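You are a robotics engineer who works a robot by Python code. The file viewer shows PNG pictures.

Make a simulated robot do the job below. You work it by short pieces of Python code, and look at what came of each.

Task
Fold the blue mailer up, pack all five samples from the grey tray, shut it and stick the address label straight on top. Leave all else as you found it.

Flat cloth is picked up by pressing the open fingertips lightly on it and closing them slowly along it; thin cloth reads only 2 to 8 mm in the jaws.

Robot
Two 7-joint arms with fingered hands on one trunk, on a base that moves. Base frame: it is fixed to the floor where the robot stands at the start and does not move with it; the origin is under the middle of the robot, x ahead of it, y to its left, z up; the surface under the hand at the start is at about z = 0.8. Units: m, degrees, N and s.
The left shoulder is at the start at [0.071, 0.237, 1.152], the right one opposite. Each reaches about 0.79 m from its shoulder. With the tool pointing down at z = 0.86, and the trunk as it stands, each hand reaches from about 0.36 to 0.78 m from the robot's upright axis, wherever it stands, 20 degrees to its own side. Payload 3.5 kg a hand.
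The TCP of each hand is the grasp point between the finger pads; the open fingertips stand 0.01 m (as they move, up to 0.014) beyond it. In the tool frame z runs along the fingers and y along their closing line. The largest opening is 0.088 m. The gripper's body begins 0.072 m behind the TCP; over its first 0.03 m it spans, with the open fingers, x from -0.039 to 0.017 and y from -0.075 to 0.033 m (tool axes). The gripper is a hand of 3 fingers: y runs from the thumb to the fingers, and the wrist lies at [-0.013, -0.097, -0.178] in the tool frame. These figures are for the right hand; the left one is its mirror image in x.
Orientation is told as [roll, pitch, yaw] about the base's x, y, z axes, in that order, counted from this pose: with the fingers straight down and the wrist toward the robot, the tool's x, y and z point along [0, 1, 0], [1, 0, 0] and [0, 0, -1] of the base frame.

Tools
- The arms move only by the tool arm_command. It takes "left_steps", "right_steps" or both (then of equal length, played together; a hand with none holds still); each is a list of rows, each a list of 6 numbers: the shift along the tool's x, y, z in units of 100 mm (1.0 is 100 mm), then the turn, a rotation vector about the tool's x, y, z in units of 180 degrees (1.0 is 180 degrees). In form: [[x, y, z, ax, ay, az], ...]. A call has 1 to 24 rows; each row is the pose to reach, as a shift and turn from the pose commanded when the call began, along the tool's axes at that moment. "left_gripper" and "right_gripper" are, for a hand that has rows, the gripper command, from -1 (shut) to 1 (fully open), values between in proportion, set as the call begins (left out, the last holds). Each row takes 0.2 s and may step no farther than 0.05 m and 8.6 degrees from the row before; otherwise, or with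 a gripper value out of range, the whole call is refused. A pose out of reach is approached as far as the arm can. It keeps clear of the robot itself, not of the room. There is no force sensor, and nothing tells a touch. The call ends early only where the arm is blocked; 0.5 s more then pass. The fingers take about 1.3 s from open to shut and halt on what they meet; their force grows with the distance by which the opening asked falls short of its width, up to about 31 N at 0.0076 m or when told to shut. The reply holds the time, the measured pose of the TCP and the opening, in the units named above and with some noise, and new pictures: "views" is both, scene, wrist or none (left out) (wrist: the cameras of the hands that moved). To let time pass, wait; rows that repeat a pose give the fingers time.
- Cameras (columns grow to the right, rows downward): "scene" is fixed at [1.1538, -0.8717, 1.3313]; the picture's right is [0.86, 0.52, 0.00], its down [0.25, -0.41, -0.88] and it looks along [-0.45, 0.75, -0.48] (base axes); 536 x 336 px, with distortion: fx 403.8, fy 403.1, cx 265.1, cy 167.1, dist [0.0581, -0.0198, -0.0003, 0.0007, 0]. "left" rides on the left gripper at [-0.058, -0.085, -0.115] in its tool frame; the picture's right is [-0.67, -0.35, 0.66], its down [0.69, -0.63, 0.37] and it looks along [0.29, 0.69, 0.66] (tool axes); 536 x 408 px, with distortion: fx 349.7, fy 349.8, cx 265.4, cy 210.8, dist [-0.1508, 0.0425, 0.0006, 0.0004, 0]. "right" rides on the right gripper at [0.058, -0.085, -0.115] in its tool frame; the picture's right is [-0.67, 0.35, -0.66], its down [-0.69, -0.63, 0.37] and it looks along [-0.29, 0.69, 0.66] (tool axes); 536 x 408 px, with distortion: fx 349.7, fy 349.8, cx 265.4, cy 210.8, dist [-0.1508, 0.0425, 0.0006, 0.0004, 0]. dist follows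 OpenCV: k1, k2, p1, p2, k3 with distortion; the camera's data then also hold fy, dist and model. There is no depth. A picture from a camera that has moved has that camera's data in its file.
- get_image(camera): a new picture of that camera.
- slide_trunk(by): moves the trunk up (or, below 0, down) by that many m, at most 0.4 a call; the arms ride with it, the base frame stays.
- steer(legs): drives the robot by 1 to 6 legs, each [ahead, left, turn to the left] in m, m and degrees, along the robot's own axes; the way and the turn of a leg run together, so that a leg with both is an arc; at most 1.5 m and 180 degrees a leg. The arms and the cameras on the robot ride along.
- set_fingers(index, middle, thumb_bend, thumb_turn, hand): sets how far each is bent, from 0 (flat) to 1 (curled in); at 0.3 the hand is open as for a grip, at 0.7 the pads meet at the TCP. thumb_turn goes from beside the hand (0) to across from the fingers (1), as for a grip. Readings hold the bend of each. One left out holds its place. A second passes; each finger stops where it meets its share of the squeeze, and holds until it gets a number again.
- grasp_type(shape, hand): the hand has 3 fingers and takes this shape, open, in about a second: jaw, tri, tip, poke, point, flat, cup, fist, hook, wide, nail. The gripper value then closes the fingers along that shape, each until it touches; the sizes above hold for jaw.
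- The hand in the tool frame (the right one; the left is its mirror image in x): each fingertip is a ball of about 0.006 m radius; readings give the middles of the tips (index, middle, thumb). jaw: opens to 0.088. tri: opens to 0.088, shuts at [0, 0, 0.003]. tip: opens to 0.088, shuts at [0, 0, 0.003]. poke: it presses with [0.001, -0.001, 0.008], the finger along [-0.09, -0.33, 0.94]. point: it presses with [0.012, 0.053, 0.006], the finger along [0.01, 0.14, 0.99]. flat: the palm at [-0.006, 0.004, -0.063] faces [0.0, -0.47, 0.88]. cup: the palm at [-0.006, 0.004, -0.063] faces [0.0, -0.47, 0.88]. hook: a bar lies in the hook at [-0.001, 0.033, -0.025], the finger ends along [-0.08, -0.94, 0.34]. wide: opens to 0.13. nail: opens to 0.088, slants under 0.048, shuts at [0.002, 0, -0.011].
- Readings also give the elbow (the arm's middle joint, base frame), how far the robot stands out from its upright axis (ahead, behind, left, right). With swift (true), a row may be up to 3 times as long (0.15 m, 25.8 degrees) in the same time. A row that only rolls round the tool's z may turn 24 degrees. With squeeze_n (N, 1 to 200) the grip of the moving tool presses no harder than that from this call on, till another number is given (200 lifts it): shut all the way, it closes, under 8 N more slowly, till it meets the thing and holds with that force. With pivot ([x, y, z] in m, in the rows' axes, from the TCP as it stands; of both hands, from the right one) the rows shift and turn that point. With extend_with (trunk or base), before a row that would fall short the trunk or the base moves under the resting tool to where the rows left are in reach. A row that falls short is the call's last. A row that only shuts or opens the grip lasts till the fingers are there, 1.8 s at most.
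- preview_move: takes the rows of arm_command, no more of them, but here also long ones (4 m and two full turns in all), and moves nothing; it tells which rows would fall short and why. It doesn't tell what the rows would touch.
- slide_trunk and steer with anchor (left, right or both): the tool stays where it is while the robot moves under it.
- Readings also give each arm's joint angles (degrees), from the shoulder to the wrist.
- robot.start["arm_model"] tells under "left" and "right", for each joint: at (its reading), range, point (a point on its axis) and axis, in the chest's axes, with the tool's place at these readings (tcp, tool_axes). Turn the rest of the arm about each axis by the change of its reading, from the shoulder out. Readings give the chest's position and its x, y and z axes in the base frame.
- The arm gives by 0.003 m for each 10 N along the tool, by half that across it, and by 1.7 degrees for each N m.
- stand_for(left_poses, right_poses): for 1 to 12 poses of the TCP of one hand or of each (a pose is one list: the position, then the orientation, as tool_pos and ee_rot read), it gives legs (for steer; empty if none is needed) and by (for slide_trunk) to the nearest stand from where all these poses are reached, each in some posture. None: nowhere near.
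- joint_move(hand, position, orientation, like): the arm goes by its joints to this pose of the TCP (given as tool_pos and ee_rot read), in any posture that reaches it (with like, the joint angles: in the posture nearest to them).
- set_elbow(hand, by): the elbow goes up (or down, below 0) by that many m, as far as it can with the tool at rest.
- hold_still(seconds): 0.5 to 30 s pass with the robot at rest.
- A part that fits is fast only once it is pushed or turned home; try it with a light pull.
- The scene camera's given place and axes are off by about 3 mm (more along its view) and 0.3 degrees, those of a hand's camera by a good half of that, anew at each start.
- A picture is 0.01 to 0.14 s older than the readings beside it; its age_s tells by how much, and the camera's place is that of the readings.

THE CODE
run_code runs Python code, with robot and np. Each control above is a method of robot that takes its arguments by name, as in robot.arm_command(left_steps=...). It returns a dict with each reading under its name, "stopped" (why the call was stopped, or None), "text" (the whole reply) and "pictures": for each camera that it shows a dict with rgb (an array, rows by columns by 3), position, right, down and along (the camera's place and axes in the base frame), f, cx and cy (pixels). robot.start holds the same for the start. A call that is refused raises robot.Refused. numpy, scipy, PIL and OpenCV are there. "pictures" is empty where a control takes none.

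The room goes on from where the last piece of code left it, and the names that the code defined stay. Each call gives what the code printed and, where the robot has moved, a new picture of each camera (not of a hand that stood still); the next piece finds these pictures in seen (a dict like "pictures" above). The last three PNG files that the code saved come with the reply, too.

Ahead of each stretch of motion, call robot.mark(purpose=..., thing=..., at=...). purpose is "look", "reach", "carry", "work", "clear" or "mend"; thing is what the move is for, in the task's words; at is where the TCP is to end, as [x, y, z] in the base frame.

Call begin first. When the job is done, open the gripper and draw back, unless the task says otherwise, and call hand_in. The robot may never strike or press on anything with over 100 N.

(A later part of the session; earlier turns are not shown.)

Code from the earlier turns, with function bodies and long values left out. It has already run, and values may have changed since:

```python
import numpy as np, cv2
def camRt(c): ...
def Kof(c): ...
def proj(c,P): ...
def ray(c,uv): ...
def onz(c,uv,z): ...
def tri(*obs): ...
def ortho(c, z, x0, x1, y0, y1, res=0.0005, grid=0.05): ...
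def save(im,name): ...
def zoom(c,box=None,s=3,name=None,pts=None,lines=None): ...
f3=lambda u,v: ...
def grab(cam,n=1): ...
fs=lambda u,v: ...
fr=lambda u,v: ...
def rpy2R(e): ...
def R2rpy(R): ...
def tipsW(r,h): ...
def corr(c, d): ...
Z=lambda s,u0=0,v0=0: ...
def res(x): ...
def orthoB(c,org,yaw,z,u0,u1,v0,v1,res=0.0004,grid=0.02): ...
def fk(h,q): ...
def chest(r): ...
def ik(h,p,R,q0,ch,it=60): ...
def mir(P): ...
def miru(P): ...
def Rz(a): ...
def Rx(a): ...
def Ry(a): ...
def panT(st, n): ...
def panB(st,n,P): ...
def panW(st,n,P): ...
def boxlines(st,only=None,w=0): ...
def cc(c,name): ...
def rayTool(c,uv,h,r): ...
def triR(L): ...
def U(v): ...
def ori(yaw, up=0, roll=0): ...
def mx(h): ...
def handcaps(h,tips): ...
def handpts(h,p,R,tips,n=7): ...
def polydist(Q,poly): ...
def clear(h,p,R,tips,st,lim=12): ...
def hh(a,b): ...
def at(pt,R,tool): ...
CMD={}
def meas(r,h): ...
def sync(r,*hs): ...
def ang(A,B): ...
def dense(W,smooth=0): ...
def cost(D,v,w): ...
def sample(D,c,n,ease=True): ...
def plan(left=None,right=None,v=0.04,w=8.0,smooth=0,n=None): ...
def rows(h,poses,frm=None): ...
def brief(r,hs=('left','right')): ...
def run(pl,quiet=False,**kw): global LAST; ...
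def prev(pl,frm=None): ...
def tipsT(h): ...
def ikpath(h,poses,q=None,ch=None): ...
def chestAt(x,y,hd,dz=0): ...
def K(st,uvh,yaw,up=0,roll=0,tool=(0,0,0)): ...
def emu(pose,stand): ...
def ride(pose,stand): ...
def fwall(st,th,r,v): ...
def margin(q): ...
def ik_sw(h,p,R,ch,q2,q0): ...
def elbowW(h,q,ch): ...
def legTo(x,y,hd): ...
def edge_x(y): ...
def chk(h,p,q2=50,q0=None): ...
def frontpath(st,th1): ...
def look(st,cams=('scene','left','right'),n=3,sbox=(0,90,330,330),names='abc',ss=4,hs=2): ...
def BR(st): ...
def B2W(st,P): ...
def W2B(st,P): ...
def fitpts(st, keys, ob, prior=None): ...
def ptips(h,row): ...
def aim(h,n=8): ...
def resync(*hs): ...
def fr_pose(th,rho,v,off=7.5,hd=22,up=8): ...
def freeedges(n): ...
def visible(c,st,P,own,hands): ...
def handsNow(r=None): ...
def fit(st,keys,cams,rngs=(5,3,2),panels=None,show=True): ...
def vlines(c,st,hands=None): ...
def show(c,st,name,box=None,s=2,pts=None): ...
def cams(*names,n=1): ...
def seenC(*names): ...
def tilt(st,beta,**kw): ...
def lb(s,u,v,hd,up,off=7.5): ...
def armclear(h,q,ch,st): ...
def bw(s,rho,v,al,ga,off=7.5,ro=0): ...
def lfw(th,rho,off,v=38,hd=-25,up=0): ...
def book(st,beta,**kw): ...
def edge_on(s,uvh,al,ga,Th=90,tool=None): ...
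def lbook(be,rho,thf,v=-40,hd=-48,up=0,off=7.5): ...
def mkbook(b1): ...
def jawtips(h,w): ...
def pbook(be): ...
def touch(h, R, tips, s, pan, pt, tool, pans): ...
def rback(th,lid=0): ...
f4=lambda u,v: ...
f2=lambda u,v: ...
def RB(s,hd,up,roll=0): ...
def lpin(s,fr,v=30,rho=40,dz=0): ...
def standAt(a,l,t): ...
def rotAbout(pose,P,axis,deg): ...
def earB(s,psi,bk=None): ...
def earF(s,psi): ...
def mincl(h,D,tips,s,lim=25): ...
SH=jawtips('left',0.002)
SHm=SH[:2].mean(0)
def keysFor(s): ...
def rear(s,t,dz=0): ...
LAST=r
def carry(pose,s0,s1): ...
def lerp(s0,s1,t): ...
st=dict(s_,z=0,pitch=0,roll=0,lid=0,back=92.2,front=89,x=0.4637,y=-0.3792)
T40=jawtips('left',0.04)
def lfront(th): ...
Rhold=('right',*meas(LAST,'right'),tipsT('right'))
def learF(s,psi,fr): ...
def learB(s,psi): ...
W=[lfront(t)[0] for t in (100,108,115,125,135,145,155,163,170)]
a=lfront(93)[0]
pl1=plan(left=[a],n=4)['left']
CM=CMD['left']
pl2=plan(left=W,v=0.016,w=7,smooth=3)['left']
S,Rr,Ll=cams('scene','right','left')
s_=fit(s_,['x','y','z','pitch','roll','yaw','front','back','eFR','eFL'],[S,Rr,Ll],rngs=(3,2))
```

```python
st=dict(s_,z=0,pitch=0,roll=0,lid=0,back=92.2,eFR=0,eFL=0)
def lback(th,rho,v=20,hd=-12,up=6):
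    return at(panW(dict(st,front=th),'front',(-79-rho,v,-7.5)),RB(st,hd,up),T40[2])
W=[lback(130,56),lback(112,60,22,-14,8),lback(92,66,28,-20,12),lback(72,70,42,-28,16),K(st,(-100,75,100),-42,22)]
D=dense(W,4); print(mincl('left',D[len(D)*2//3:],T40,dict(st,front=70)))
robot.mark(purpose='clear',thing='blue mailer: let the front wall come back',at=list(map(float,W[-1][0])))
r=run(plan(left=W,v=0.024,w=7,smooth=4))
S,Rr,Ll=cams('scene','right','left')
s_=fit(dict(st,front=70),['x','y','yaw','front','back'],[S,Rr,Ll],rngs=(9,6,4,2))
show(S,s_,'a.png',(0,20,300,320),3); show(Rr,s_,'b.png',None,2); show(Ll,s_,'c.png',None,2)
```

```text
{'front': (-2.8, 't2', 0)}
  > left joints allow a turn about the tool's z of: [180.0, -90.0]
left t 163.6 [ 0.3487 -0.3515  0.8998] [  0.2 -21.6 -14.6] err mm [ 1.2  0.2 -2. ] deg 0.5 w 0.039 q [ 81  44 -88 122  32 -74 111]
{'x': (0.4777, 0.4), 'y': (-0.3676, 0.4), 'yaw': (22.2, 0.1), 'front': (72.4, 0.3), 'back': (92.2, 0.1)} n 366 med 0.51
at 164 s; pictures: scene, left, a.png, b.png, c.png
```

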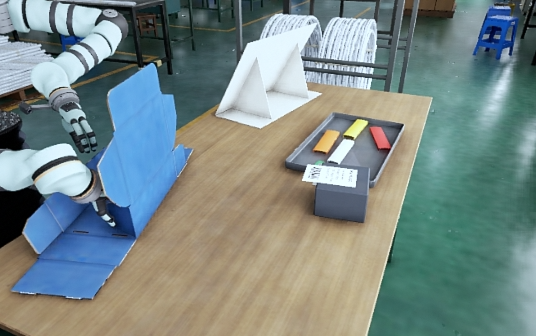

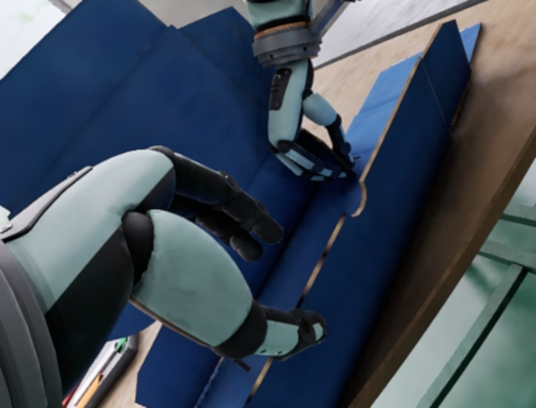

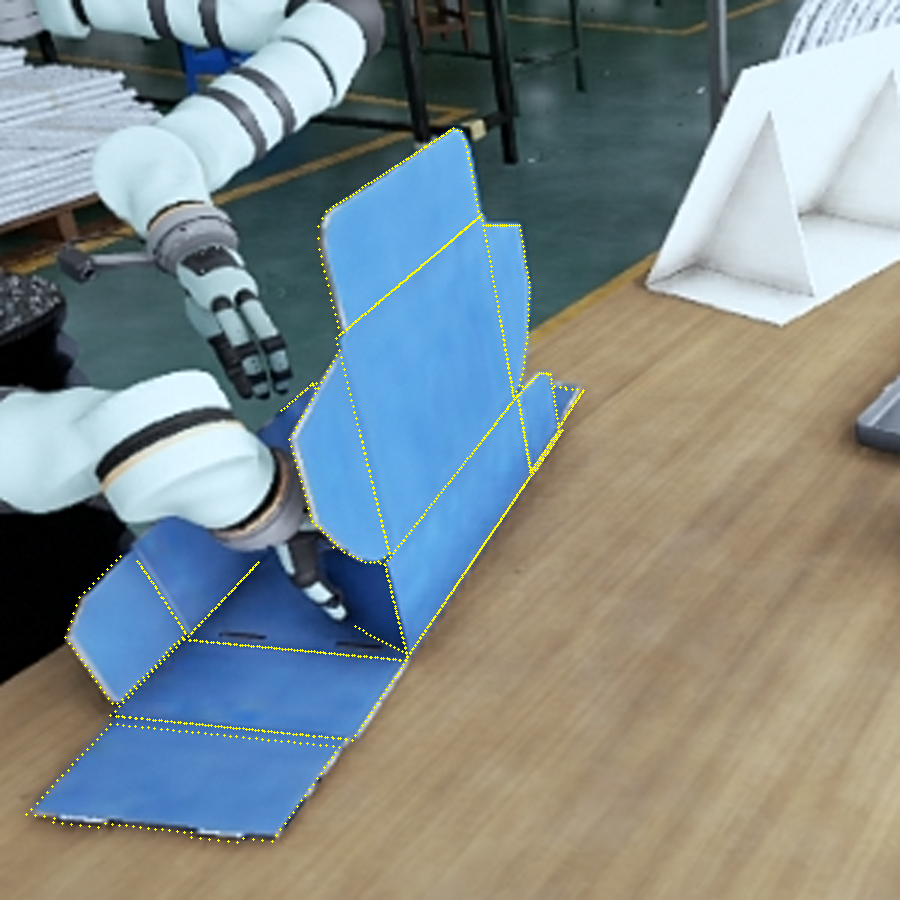

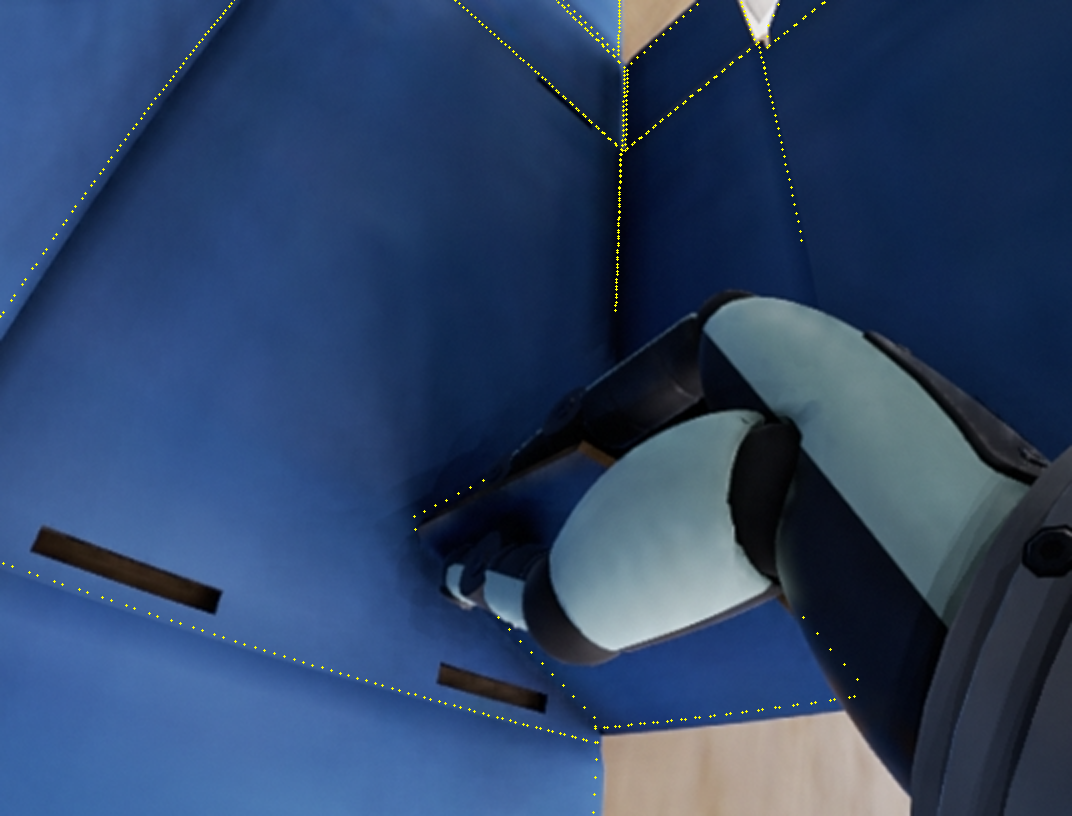

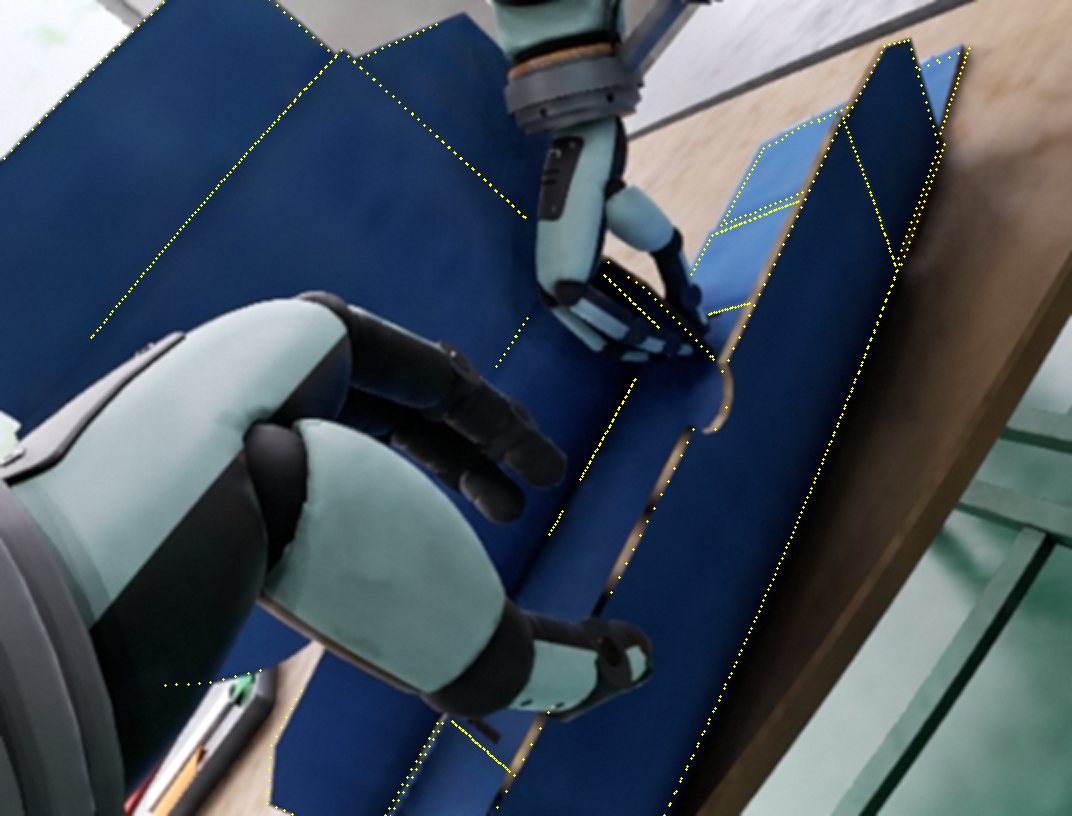

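```python
st=dict(s_,z=0,pitch=0,roll=0,lid=0)
def learF(s,psi):
    I=lambda ys:float(np.interp(psi,(0,30,60,90,110,132),ys))
    s=dict(s,eFL=psi,front=I((76,82,80,74,71,68)))
    R=RB(s,I((-76,-80,-84,-90,-96,-104)),I((46,44,42,40,38,36)))
    p,w=touch('left',R,SH,s,'eFL',(-79-I((26,26,26,25,24,24)),122+I((55,56,58,60,60,60))),SHm,('eFL',))
    return p,s,w
for a in (0,30,60,90,110,132):
    (p,R),s,w=learF(st,a); Rp,t=panT(s,'eFL'); print('F',a,W2B(s,p).round(),[((W2B(s,p+R@t_)-t)@Rp-[-79,122,0]).round().tolist() for t_ in SH],clear('left',p,R,SH,s,14))
WF=[learF(st,a)[0] for a in (0,15,30,45,60)]
A=[K(st,(-140,140,85),-60,36),K(st,(-135,184,30),-76,46)]
D=dense([CMD['left']]+A,10); print(mincl('left',D[:len(D)//2],T40,st),mincl('left',D[len(D)//2:],SH,st))
print(prev(plan(left=A+WF+[learF(st,a)[0] for a in (90,110,132)])))
```

```text
F 0 [-113.  183.   16.] [[-28.0, 53.0, -31.0], [-24.0, 57.0, -18.0], [-17.0, 65.0, -31.0]] {'eFL': (-0.0, 'm1')}
F 30 [-74. 186.  25.] [[-27.0, 52.0, -23.0], [-25.0, 60.0, -13.0], [-16.0, 62.0, -28.0]] {'eFL': (0.0, 'm2'), 'outL': (8.8, 't2'), 'strL': (13.0, 't2')}
F 60 [-45. 172.  30.] [[-27.0, 52.0, -19.0], [-25.0, 64.0, -14.0], [-17.0, 59.0, -28.0]] {'eFL': (-0.0, 'm2')}
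F 90 [-30. 142.  38.] [[-27.0, 53.0, -13.0], [-23.0, 67.0, -13.0], [-16.0, 55.0, -25.0]] {'eFL': (-0.0, 'm2')}
F 110 [-31. 120.  40.] [[-26.0, 54.0, -10.0], [-22.0, 66.0, -13.0], [-16.0, 52.0, -21.0]] {'eFL': (0.0, 'i2')}
F 132 [-40.  98.  40.] [[-27.0, 54.0, -8.0], [-21.0, 66.0, -14.0], [-15.0, 50.0, -19.0]] {'eFL': (-0.0, 'i2')}
{'front': (22.4, 'm3', 32)} {'front': (20.4, 'm3', 0), 'eFL': (15.0, 'm2', 30)}
every row is in reach
left fingertips at the last pose, as now bent (base frame): [[0.403, -0.314, 0.853], [0.418, -0.313, 0.853], [0.401, -0.271, 0.823]]
at 164 s; pictures: scene
```

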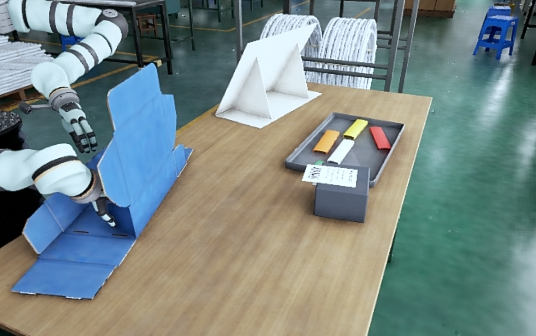

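```python
def learF(s,psi):
    I=lambda ys:float(np.interp(psi,(0,30,60,90,110,132),ys))
    s=dict(s,eFL=psi,front=I((76,82,80,74,71,68)))
    R=RB(s,I((-76,-80,-84,-90,-96,-104)),I((46,44,42,40,38,36)),I((14,8,4,0,0,0)))
    p,w=touch('left',R,SH,s,'eFL',(-79-I((28,27,26,25,24,24)),122+I((54,56,58,60,60,60))),SHm,('eFL',))
    return p,s,w
for a in (0,15,30):
    (p,R),s,w=learF(st,a); print('F',a,W2B(s,p).round(),clear('left',p,R,SH,s,14))
WF=[learF(st,a)[0] for a in (0,15,30,45,60)]
A=[K(st,(-138,140,85),-60,36,8),K(st,(-128,183,28),-76,46,14)]
robot.mark(purpose='reach',thing='blue mailer: front left ear',at=list(map(float,A[-1][0])))
r=run(plan(left=A,v=0.03,smooth=10),left_gripper=-0.96)
robot.mark(purpose='work',thing='blue mailer: fold the front left ear in',at=list(map(float,WF[-1][0])))
r=run(plan(left=WF,v=0.018,smooth=3))
S,Rr,Ll=cams('scene','right','left')
s_=fit(dict(st,front=80,eFL=56),['x','y','yaw','front','back','eFL'],[S,Rr,Ll],rngs=(9,6,4,2))
show(S,s_,'a.png',(0,20,300,320),3); show(Ll,s_,'c.png',None,2)
```

```text
F 0 [-104.  183.   20.] {'eFL': (-0.0, 'm2')}
F 15 [-89. 186.  24.] {'eFL': (0.0, 'm2'), 'outL': (9.7, 't2')}
F 30 [-72. 185.  26.] {'eFL': (-0.0, 'm2'), 'outL': (9.8, 't2')}
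  > left joints allow a turn about the tool's z of: [200.0, -170.0]
left t 165.9 [ 0.2882 -0.2479  0.8302] [ 19.7 -44.1 -67.5] err mm [-1.9 -1.4  0.4] deg 0.4 w 0.0023 q [ 16  44 -29 103 -67  38  72]
  > left joints allow a turn about the tool's z of: [230.0, -40.0]
left t 167.7 [ 0.3717 -0.225   0.8315] [  5.  -41.7 -64.8] err mm [ 0.   0.3 -0.7] deg 0.5 w 0.0015 q [ 38  40 -35  76 -64  57  72]
{'x': (0.4764, 0.4), 'y': (-0.3663, 0.6), 'yaw': (22.1, 0.1), 'front': (81.5, 0.5), 'back': (92.5, 0.1), 'eFL': (55.2, 3.4)} n 367 med 0.45
at 168 s; pictures: scene, left, a.png, c.png
```

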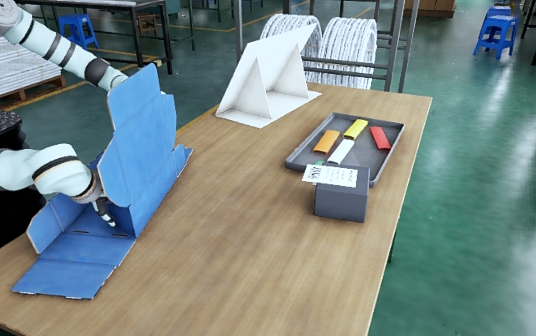

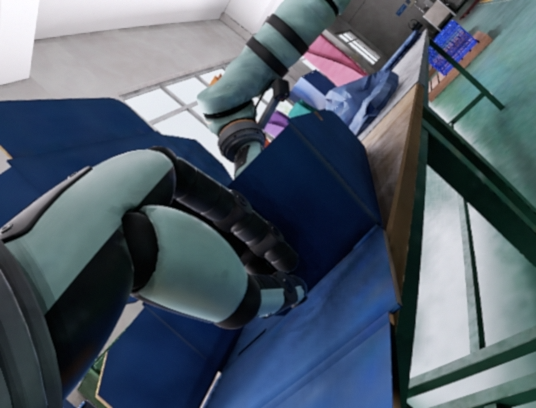

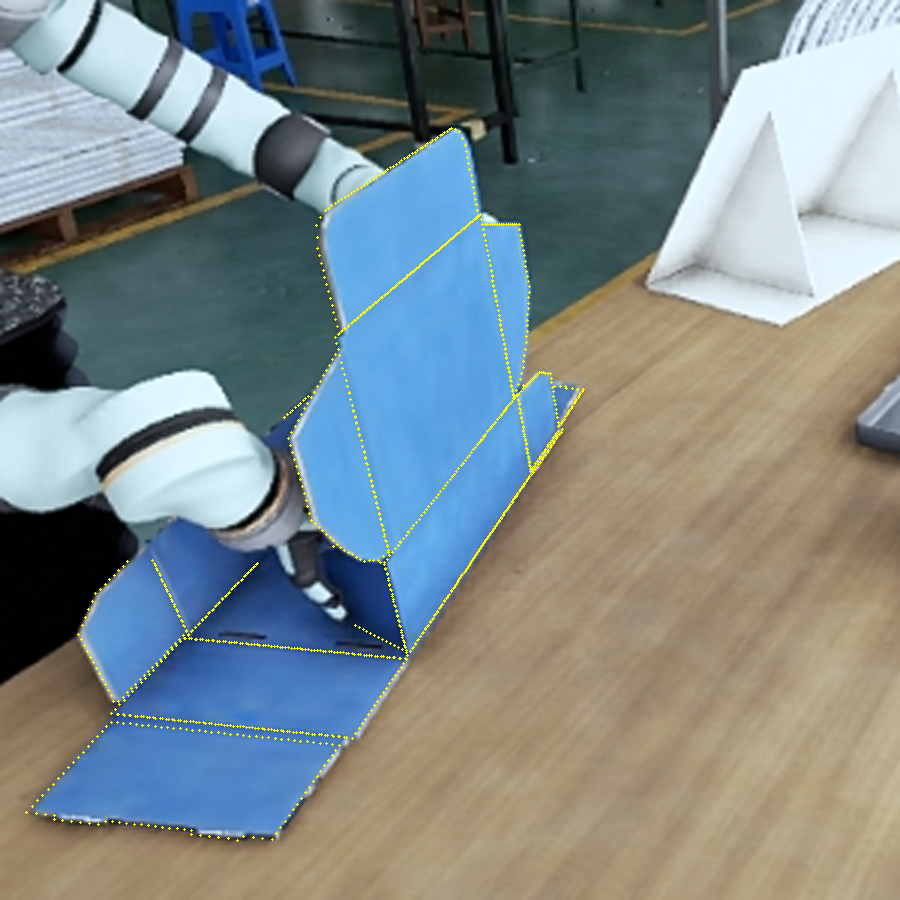

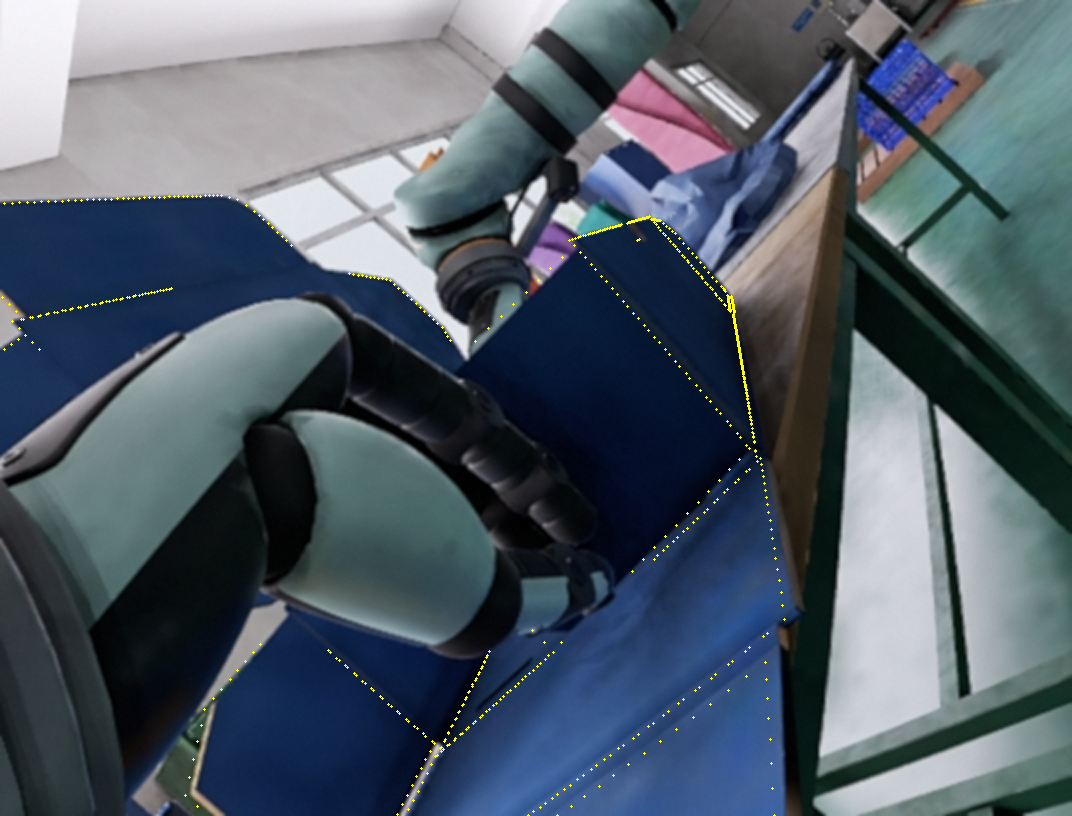

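```python
st=dict(s_,z=0,pitch=0,roll=0,lid=0)
def learF(s,psi):
    I=lambda ys:float(np.interp(psi,(0,30,60,90,110,132),ys))
    s=dict(s,eFL=psi,front=I((76,82,81,77,75,73)))
    R=RB(s,I((-76,-80,-84,-90,-96,-104)),I((46,44,42,42,42,42)),I((14,8,4,0,0,0)))
    p,w=touch('left',R,SH,s,'eFL',(-79-I((28,27,26,22,18,14)),122+I((54,56,58,59,59,59))),SHm,('eFL',))
    return p,s,w
def learB(s,psi):
    I=lambda ys:float(np.interp(psi,(0,30,60,90,110,132),ys))
    s=dict(s,eBL=psi)
    R=RB(s,I((-98,-96,-94,-88,-82,-74)),I((46,44,42,40,38,36)))
    p,w=touch('left',R,SH,s,'eBL',(79+I((34,34,34,34,34,34)),122+I((55,56,57,57,57,57))),SHm,('eBL',))
    return p,s,w
sB=dict(st,front=72,eFL=60)
for a in (90,110,124): (p,R),s,w=learF(st,a); print('F',a,W2B(s,p).round(),clear('left',p,R,SH,s,14))
for a in (0,30,60,90,110,132):
    (p,R),s,w=learB(sB,a); Rp,t=panT(s,'eBL'); print('B',a,W2B(s,p).round(),[((W2B(s,p+R@t_)-t)@Rp-[79,122,0]).round().tolist() for t_ in SH],clear('left',p,R,SH,s,14))
WF=[learF(st,a)[0] for a in (75,90,100,110,124)]
A=[K(st,(-22,165,36),-96,44),K(st,(30,222,36),-96,46),K(st,(104,228,34),-98,46),K(st,(104,186,32),-98,46)]
D=dense([WF[-1]]+A,8); print(len(D),mincl('left',D[35:],SH,sB))
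WB=[learB(sB,a)[0] for a in (0,15,30,45,60,75,90,100,110,120,131)]
print(prev(plan(left=WF+A+WB)))
Q=ikpath('left',WF+A+WB); print([elbowW('left',q,chest(LAST)).round(2).tolist() for q,e in Q[7:10]] if False else Q[8])
```

```text
F 90 [-28. 142.  32.] {'eFL': (0.0, 'm2')}
F 110 [-28. 119.  30.] {'eFL': (0.0, 'i2')}
F 124 [-31. 105.  28.] {'base': (11.9, 't2'), 'eFL': (0.0, 'i2')}
B 0 [ 92. 184.  32.] [[34.0, 56.0, -9.0], [34.0, 54.0, -23.0], [23.0, 66.0, -15.0]] {'eBL': (0.0, 'i2')}
B 30 [ 61. 185.  31.] [[34.0, 60.0, -9.0], [34.0, 52.0, -21.0], [24.0, 66.0, -19.0]] {'eBL': (-0.0, 'i2')}
B 60 [ 33. 169.  30.] [[34.0, 63.0, -10.0], [34.0, 51.0, -16.0], [24.0, 64.0, -22.0]] {'eBL': (-0.0, 'i2'), 'outL': (13.8, 't2')}
B 90 [ 18. 142.  29.] [[34.0, 64.0, -13.0], [34.0, 50.0, -13.0], [24.0, 60.0, -24.0]] {'eBL': (0.0, 'm2'), 'outL': (13.6, 't2')}
B 110 [ 16. 124.  30.] [[34.0, 64.0, -17.0], [34.0, 50.0, -14.0], [25.0, 57.0, -27.0]] {'eBL': (0.0, 'm2'), 'outL': (13.9, 't2')}
B 132 [ 20. 103.  30.] [[34.0, 63.0, -20.0], [34.0, 51.0, -14.0], [25.0, 54.0, -29.0]] {'eBL': (0.0, 'm2')}
127 {'eFL': (0.0, 'i3', 0), 'outL': (19.9, 't2', 0), 'table': (18.9, 't2', 91), 'strL': (19.9, 't2', 17), 'inL': (18.7, 't2', 54), 'eBL': (9.9, 'm2', 51)}
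left hand would fall short: row 6, 7, 8, 9, 10, 11 (row 6: the arm is stretched; short by 0.009 m and 0.0 degrees; another posture of the arm reaches the last pose; with extend_with the robot looks for a place from which the rows are in reach)
left fingertips at the last pose, as now bent (base frame): [[0.456, -0.271, 0.832], [0.467, -0.262, 0.83], [0.453, -0.258, 0.823]]
(array([ 70.1987,  30.1919, -67.7602,  21.1887, -38.9541,  91.4162,
        39.7084]), np.float64(0.07397615772597121))
at 168 s; pictures: scene
```

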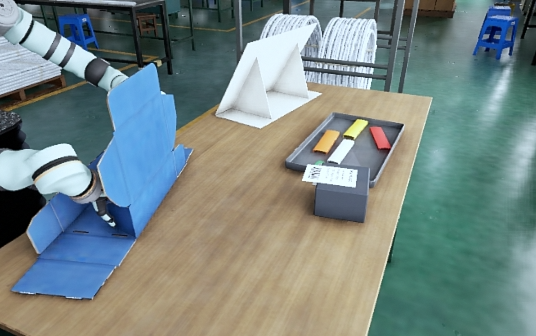

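```python
hold=meas(LAST,'right')[0]; hb=W2B(st,hold); print(hb)
def turned(s,d):
    c=hold[:2]+(Rz(d)@np.r_[s['x']-hold[0],s['y']-hold[1],0])[:2]; return dict(s,x=c[0],y=c[1],yaw=s['yaw']+d)
def ldrag(s,h): return K(s,(32,205,h),-80,22,0,SH[2])
sD=turned(sB,11)
A1=[K(st,(-20,160,34),-94,38),ldrag(st,24)]
A2=[ldrag(st,5.0)]
A3=[ldrag(turned(st,d),5.0) for d in (4,8,11)]
A4=[K(sD,(50,226,30),-90,36),K(sD,(104,228,34),-98,46),K(sD,(104,186,32),-98,46)]
D=dense([WF[-1]]+A1+A2,8); print(len(D),mincl('left',D[35:],SH,sB)); D=dense([A3[-1]]+A4,8); print(mincl('left',D[8:],SH,sD))
WB=[learB(sD,a)[0] for a in (0,15,30,45,60,75,90,100,110,120,131)]
print(prev(plan(left=WF+A1+A2+A3+A4+WB)))
robot.mark(purpose='work',thing='blue mailer: fold the front left ear in',at=list(map(float,WF[-1][0])))
r=run(plan(left=WF,v=0.018,smooth=3),views='wrist')
c=cc(r['pictures']['left'],'left'); s1=fit(dict(st,eFL=122,front=72),['front','eFL'],[c,cams('scene')[0]],rngs=(8,5,3))
robot.mark(purpose='reach',thing='blue mailer: left flap',at=list(map(float,A2[-1][0])))
r=run(plan(left=A1+A2,v=0.028,smooth=6))
robot.mark(purpose='carry',thing='blue mailer: turn it back so the left flap overhangs',at=list(map(float,A3[-1][0])))
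r=run(plan(left=A3,v=0.016))
S,Rr,Ll=cams('scene','right','left')
s_=fit(dict(sD),['x','y','yaw','front','back','eFL'],[S,Rr,Ll],rngs=(9,6,4,2))
show(S,s_,'a.png',(0,20,300,320),3); show(Ll,s_,'c.png',None,2)
```

```text
[ 25.6224 -93.324   13.5   ]
80 {'eFL': (-1.2, 'i3', 0), 'outL': (-2.2, 't2', 44), 'table': (-0.3, 't2', 44), 'strL': (-3.3, 't2', 44), 'inL': (-1.5, 't2', 44), 'eBL': (22.0, 'm1', 39)}
{'eBL': (9.9, 'm2', 34), 'outL': (5.1, 't2', 0), 'strL': (1.2, 't2', 0), 'inL': (0.9, 't2', 0), 'table': (3.9, 't2', 0)}
left hand would fall short: row 13 (row 13: the arm is stretched; short by 0.005 m and 1.0 degrees; another posture of the arm reaches the last pose; with extend_with the robot looks for a place from which the rows are in reach)
left fingertips at the last pose, as now bent (base frame): [[0.425, -0.289, 0.832], [0.434, -0.279, 0.83], [0.419, -0.278, 0.823]]
  > left joints allow a turn about the tool's z of: [10.0, -50.0]
left t 169.2 [ 0.4089 -0.2788  0.8271] [ -0.5 -41.9 -78.2] err mm [ 1.   1.6 -2.5] deg 0.6 w 0.0025 q [ 58  26 -46  44 -66  84  54]
{'front': (77.4, 1.0), 'eFL': (125.4, 2.1)} n 233 med 0.45
  > left joints allow a turn about the tool's z of: [30.0, -20.0]
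left t 171.1 [ 0.4329 -0.1681  0.8129] [ -0.6 -21.8 -57.3] err mm [0.7 1.6 0.3] deg 0.7 w 0.0031 q [ 57  40 -49  57 -74  61  85]
  > left joints allow a turn about the tool's z of: [260.0, 0.0]
left t 172.6 [ 0.384  -0.1922  0.8148] [  0.4 -21.9 -46.4] err mm [2.1 2.2 2.2] deg 0.7 w 0.0027 q [ 46  50 -49  86 -86  36 121]
{'x': (0.4606, 0.6), 'y': (-0.3737, 0.7), 'yaw': (28.2, 0.1), 'front': (76.4, 1.2), 'back': (92.4, 0.3), 'eFL': (64.1, 2.3)} n 187 med 0.69
at 173 s; pictures: scene, left, a.png, c.png
```

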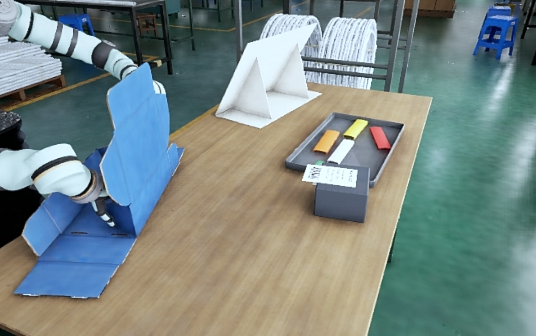

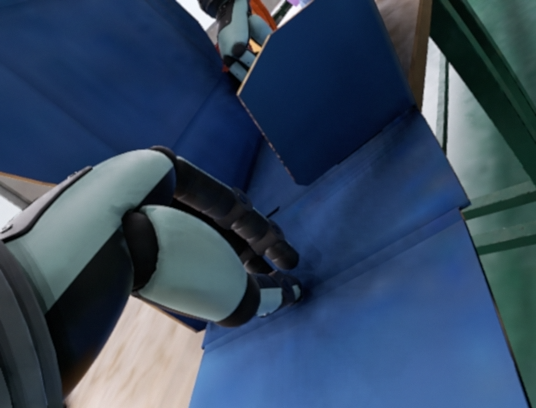

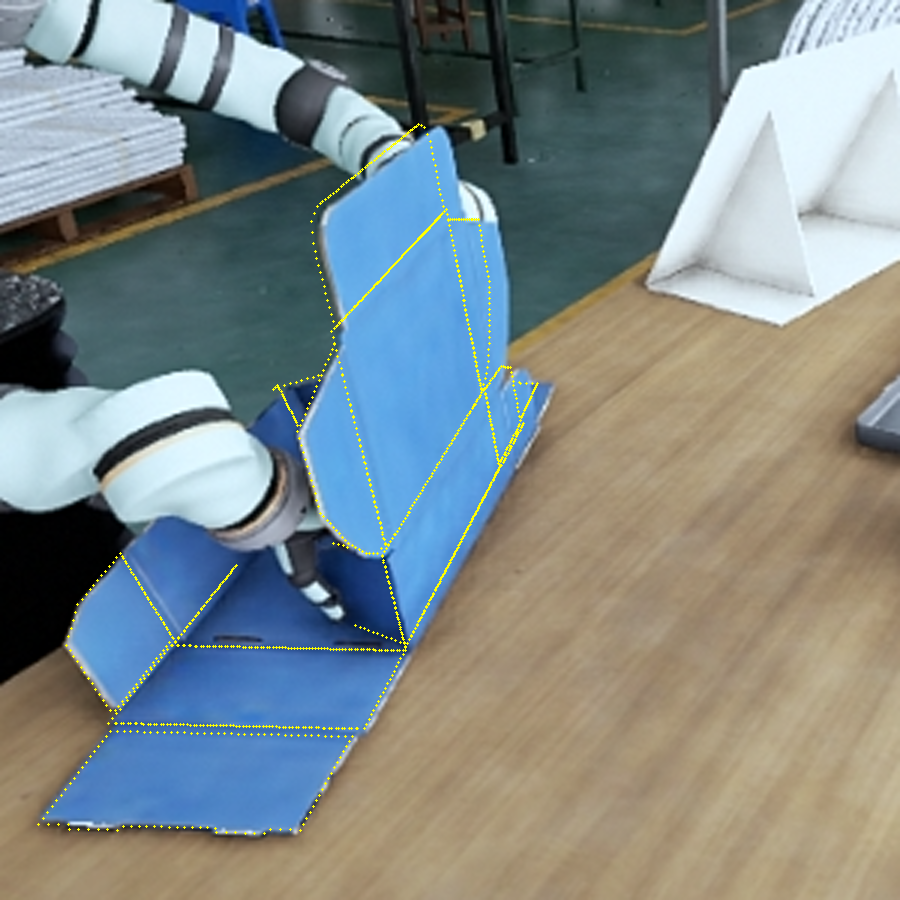

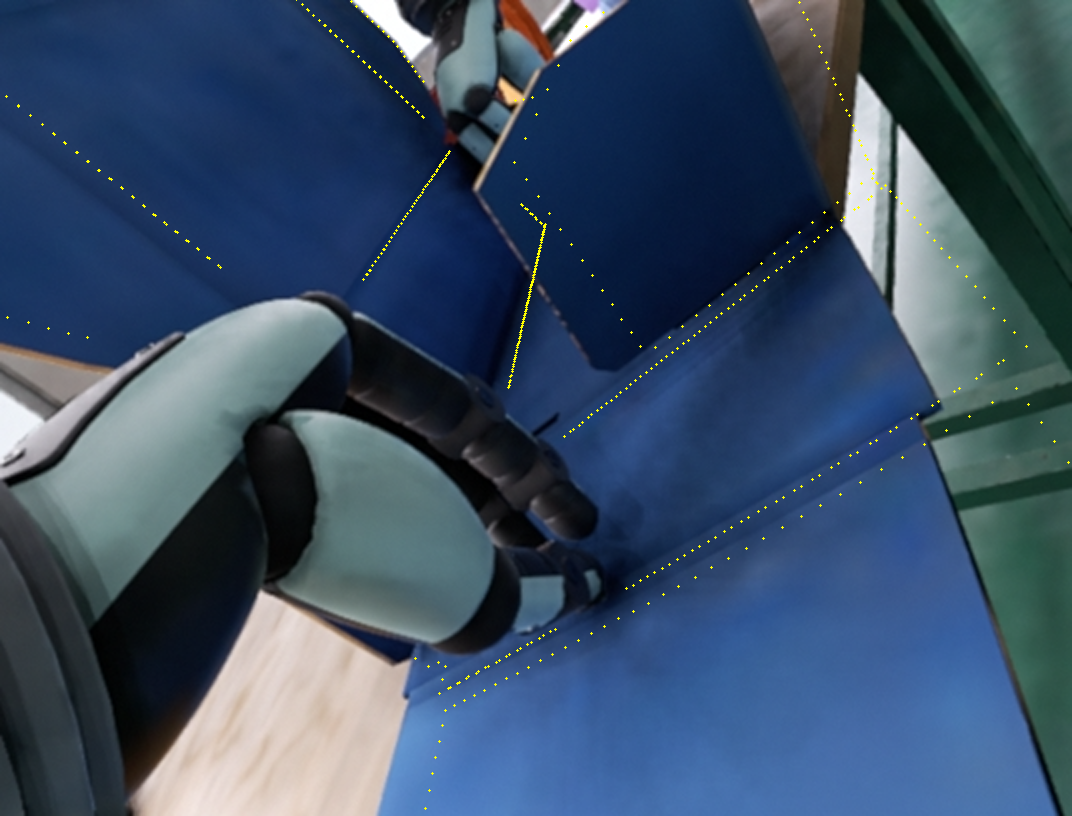

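```python
s_=fit(dict(turned(sB,4.5),front=76,eFL=64),['x','y','yaw','front','back','eFL'],[S,Rr,Ll],rngs=(9,6,4,2))
show(S,s_,'a.png',(0,20,300,320),3); show(Ll,s_,'c.png',None,2)
print([W2B(s_,q).round(1) for q in tipsW(LAST,'left')],[W2B(s_,q).round(1) for q in tipsW(LAST,'right')])
```

```text
{'x': (0.4698, 0.6), 'y': (-0.3713, 0.7), 'yaw': (25.7, 0.1), 'front': (73.6, 0.8), 'back': (92.1, 0.2), 'eFL': (60.9, 1.9)} n 276 med 0.45
[array([ -2.3, 189.3,  12.3]), array([ 11.2, 195.6,  12.8]), array([ -0.6, 203.5,   8.9])] [array([ 23.4, -89.1,  12. ]), array([ 36.7, -94.6,  13.4]), array([ 24.1, -98.3,  11.8])]
at 173 s; pictures: a.png, c.png
```

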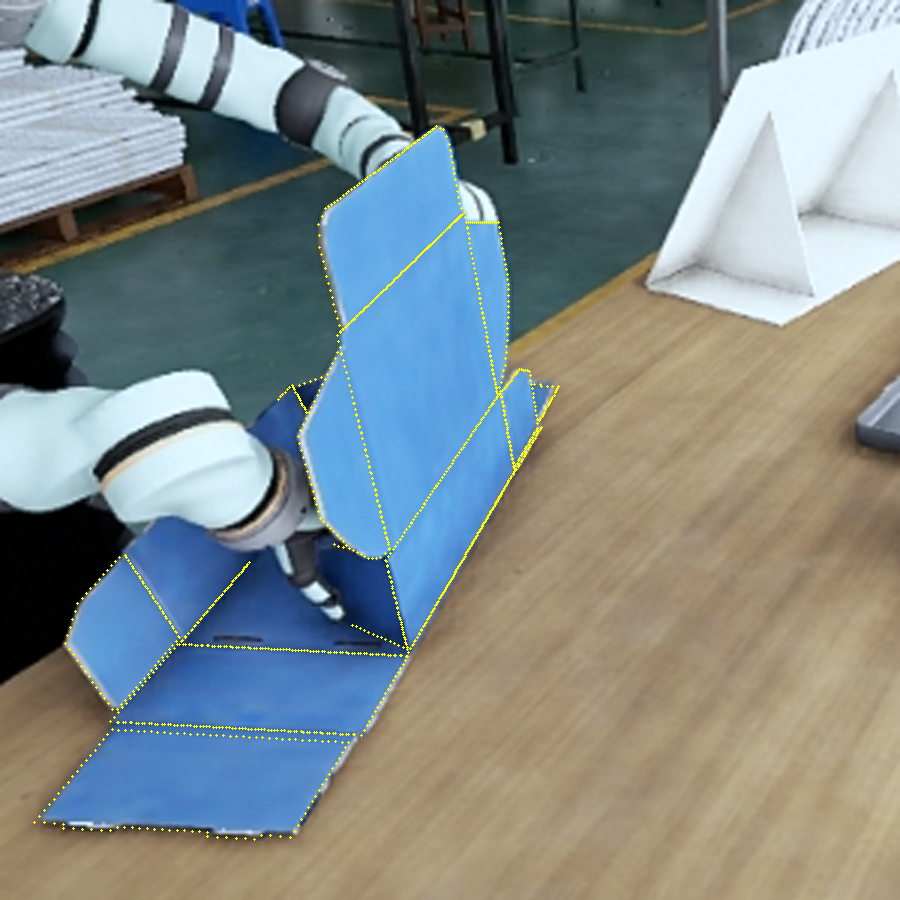

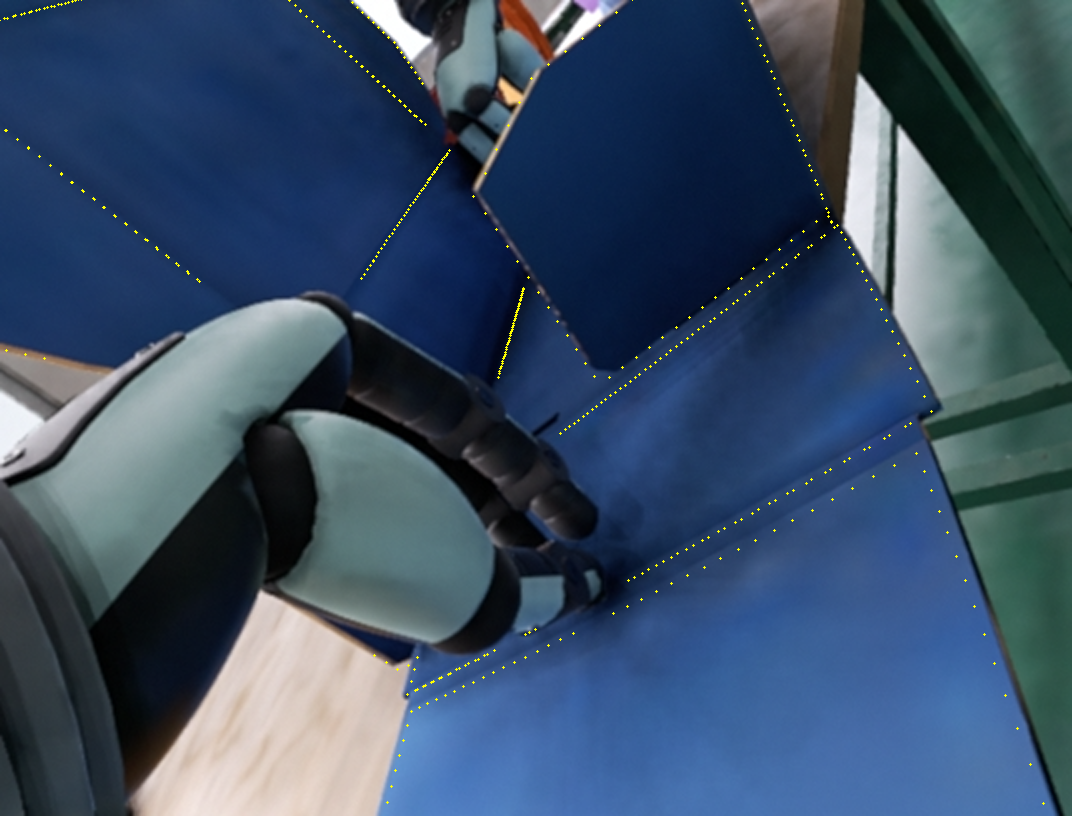

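```python
st=dict(s_,z=0,pitch=0,roll=0,lid=0)
x0,y0,h0=LAST['robot x, y, heading']; sd=standAt(0.09,0,0)
tg=K(st,(103,226,34),-94,44); p1=emu(tg,sd); print(W2B(st,p1[0]).round())
WB=[learB(st,a)[0] for a in (0,15,30,45,60,75,90,100,110,120,131)]
print(prev(plan(left=[p1]+[emu(p,sd) for p in [K(st,(103,186,32),-98,46)]+WB])))
mid=K(st,(4,212,24),-84,30)
print(mincl('left',dense([p1,tg]),SH,st), 'wrist',tg[0]+tg[1]@[.0127,-.097,-.178])
```

```text
[ 14. 242.  34.]
every row is in reach
left fingertips at the last pose, as now bent (base frame): [[0.357, -0.302, 0.833], [0.368, -0.292, 0.833], [0.355, -0.289, 0.826]]
{'inL': (18.0, 't2', 0), 'table': (21.0, 't2', 0), 'eBL': (16.2, 'm2', 30)} wrist [0.4052 0.0614 0.8965]
at 173 s; pictures: scene
```

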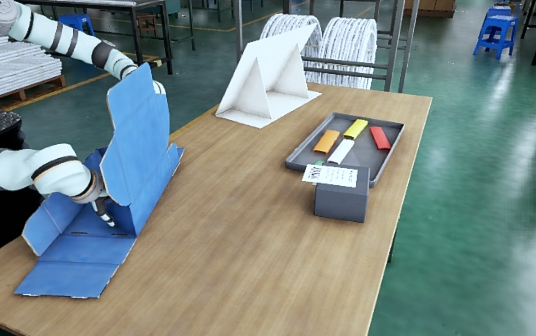

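```python
robot.mark(purpose='reach',thing='blue mailer: back left ear',at=list(map(float,tg[0])))
r=run(plan(left=[mid,p1],v=0.03,smooth=6))
Rbefore=CMD['right']
r=robot.steer(legs=[legTo(*sd)],anchor='right'); LAST=r; print(r['stopped'],r['robot x, y, heading']); sync(r,'left','right'); brief(r)
resync('left','right'); print('right aim now - before',np.round((CMD['right'][0]-Rbefore[0])*1000,1))
S,Rr,Ll=cams('scene','right','left')
s_=fit(dict(st),['x','y','yaw','front','back','eFL'],[S,Rr,Ll],rngs=(9,6,4,2))
show(S,s_,'a.png',(0,20,300,320),3); show(Ll,s_,'c.png',None,2); print(W2B(s_,CMD['left'][0]))
```

```text
> left joints allow a turn about the tool's z of: [20.0, -60.0]
left t 174.1 [ 0.3767 -0.1445  0.8355] [  0.  -43.8 -68. ] err mm [-1.3  2.4 -0.3] deg 0.4 w 0.0026 q [ 49  41 -39  50 -62  87  52]
None [-0.0248, -0.4415, 15.7]
left t 176.5 [ 0.4629 -0.1214  0.8339] [ -0.1 -43.9 -68.1] err mm [0. 0. 0.] deg 0.0 w 0.0027 q [ 49  41 -39  50 -62  87  52]
right t 176.5 [ 0.5336 -0.4436  0.8151] [-1.5 -0.3 92.2] err mm [0. 0. 0.] deg 0.0 w 0.0001 q [ 42  28 -17  82  95 -98 -21]
aim fit poor left 0.0017615740980019938
left aim shift mm [-0.2 -0.2  1.9] 0.54
right aim shift mm [ 0.6 -1.   0.5] 0.63
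right aim now - before [0.7 0.9 6.3]
{'x': (0.4688, 0.5), 'y': (-0.3714, 0.7), 'yaw': (26.0, 0.1), 'front': (75.6, 0.8), 'back': (92.3, 0.1), 'eFL': (57.6, 0.8)} n 410 med 0.53
[104.3276 227.1466  33.9866]
at 176 s; pictures: scene, left, a.png, c.png
```

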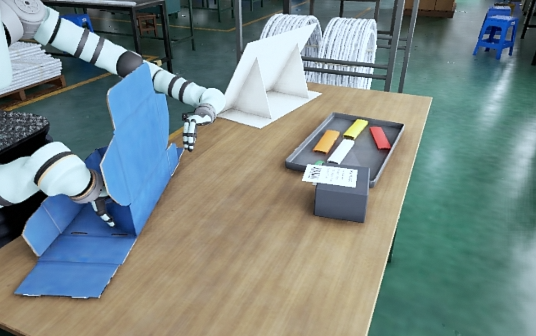

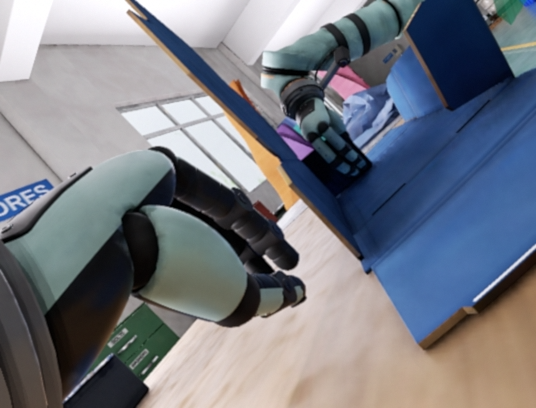

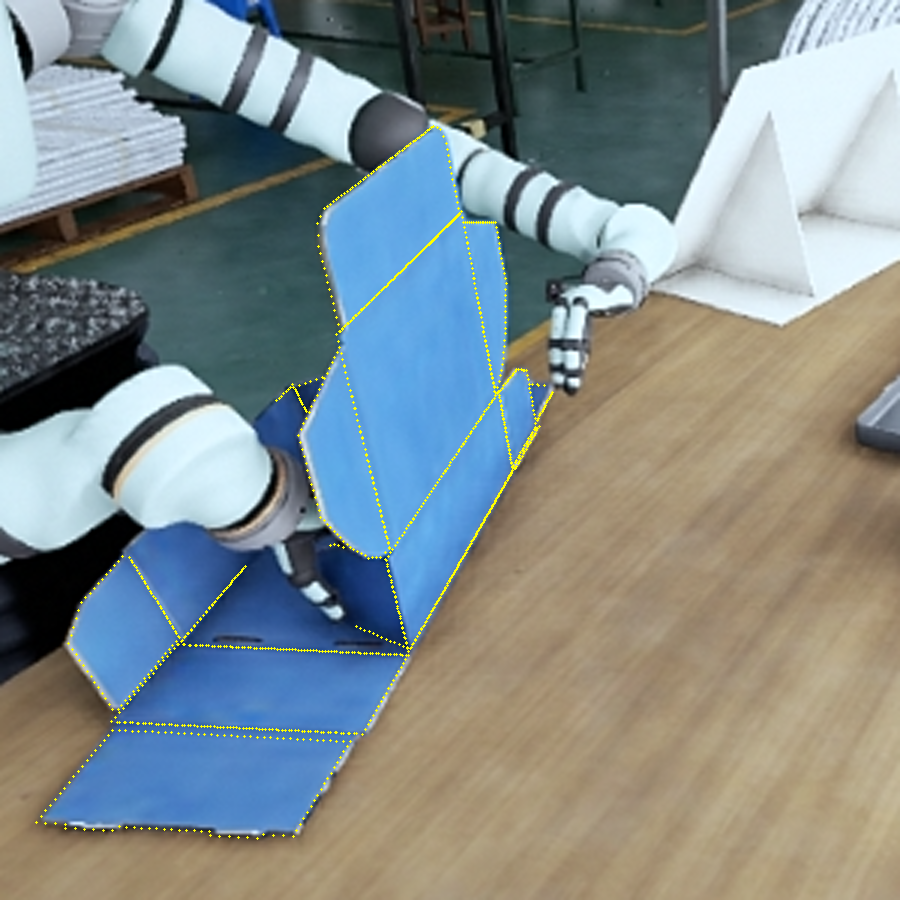

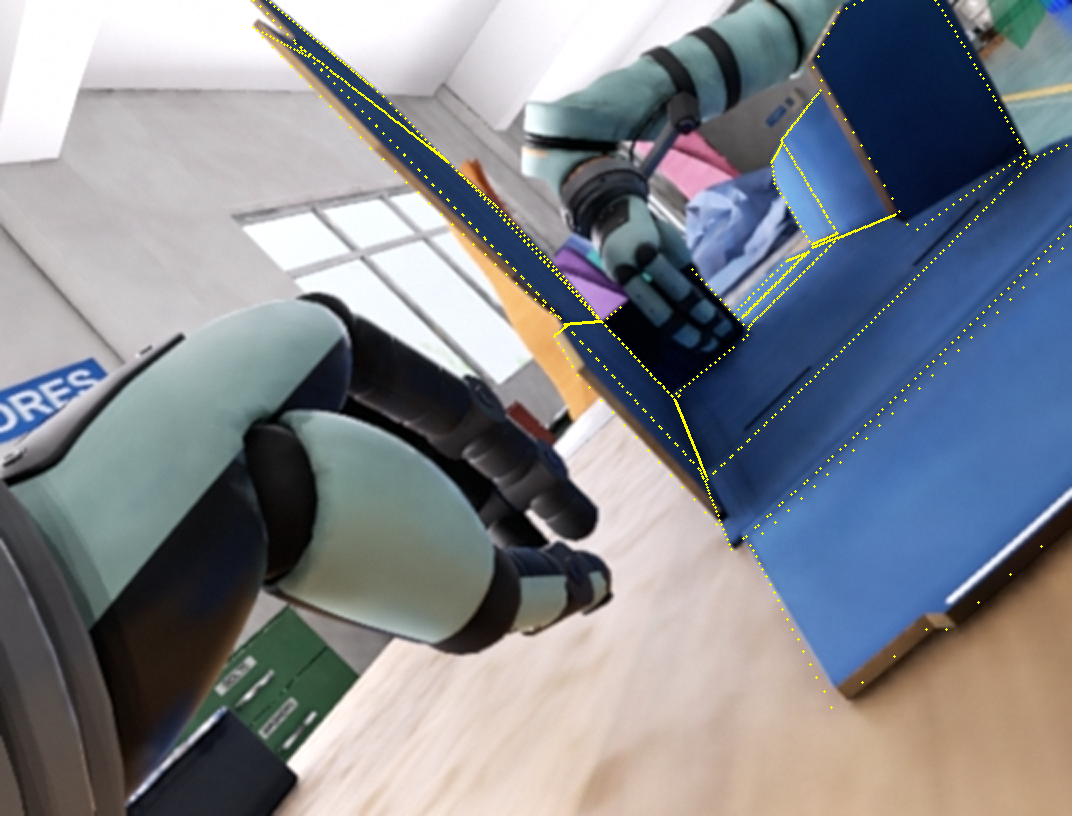

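```python
st=dict(s_,z=0,pitch=0,roll=0,lid=0)
p,R=CMD['right']; Rh=(np.array([p[0],p[1],0.8033+0.009-0.0065]),R); print(p,Rh[0])
robot.mark(purpose='work',thing='blue mailer: press the base down, back wall held by the palm',at=list(map(float,Rh[0])))
r=run({'right':plan(right=[Rh],n=2)['right']+[Rh]*2},right_gripper=-0.84)
print(r['right_fingertips'],tipsW(r,'right'))
S,Rr,Ll=cams('scene','right','left')
s_=fit(dict(st,back=84),['x','y','yaw','front','back','eFL','eBR'],[S,Rr,Ll],rngs=(12,8,5,3,2))
show(S,s_,'a.png',(0,20,300,320),3); show(Rr,s_,'b.png',None,2); show(Ll,s_,'c.png',None,2)
```

```text
[ 0.5342 -0.4446  0.8156] [ 0.5342 -0.4446  0.8058]
  > right joints allow a turn about the tool's z of: [130.0, -210.0]
right t 177.8 [ 0.5347 -0.4437  0.8121] [-1.5 -0.1 92.2] err mm [0.5 0.9 6.3] deg 0.6 w 0.0106 q [ 42  28 -17  81  94 -97 -22]
[[0.0042, 0.0051, 0.0017], [-0.0078, 0.006, 0.0026], [0.0003, -0.0101, 0.0011]] [[ 0.5304 -0.4388  0.8103]
 [ 0.5423 -0.4374  0.8097]
 [ 0.5348 -0.4538  0.811 ]]
{'x': (0.4694, 0.4), 'y': (-0.3713, 0.6), 'yaw': (26.3, 0.1), 'front': (73.5, 0.7), 'back': (83.4, 0.2), 'eFL': (57.3, 0.7), 'eBR': (96.4, 1.6)} n 299 med 0.7
at 178 s; pictures: scene, right, a.png, b.png, c.png
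```

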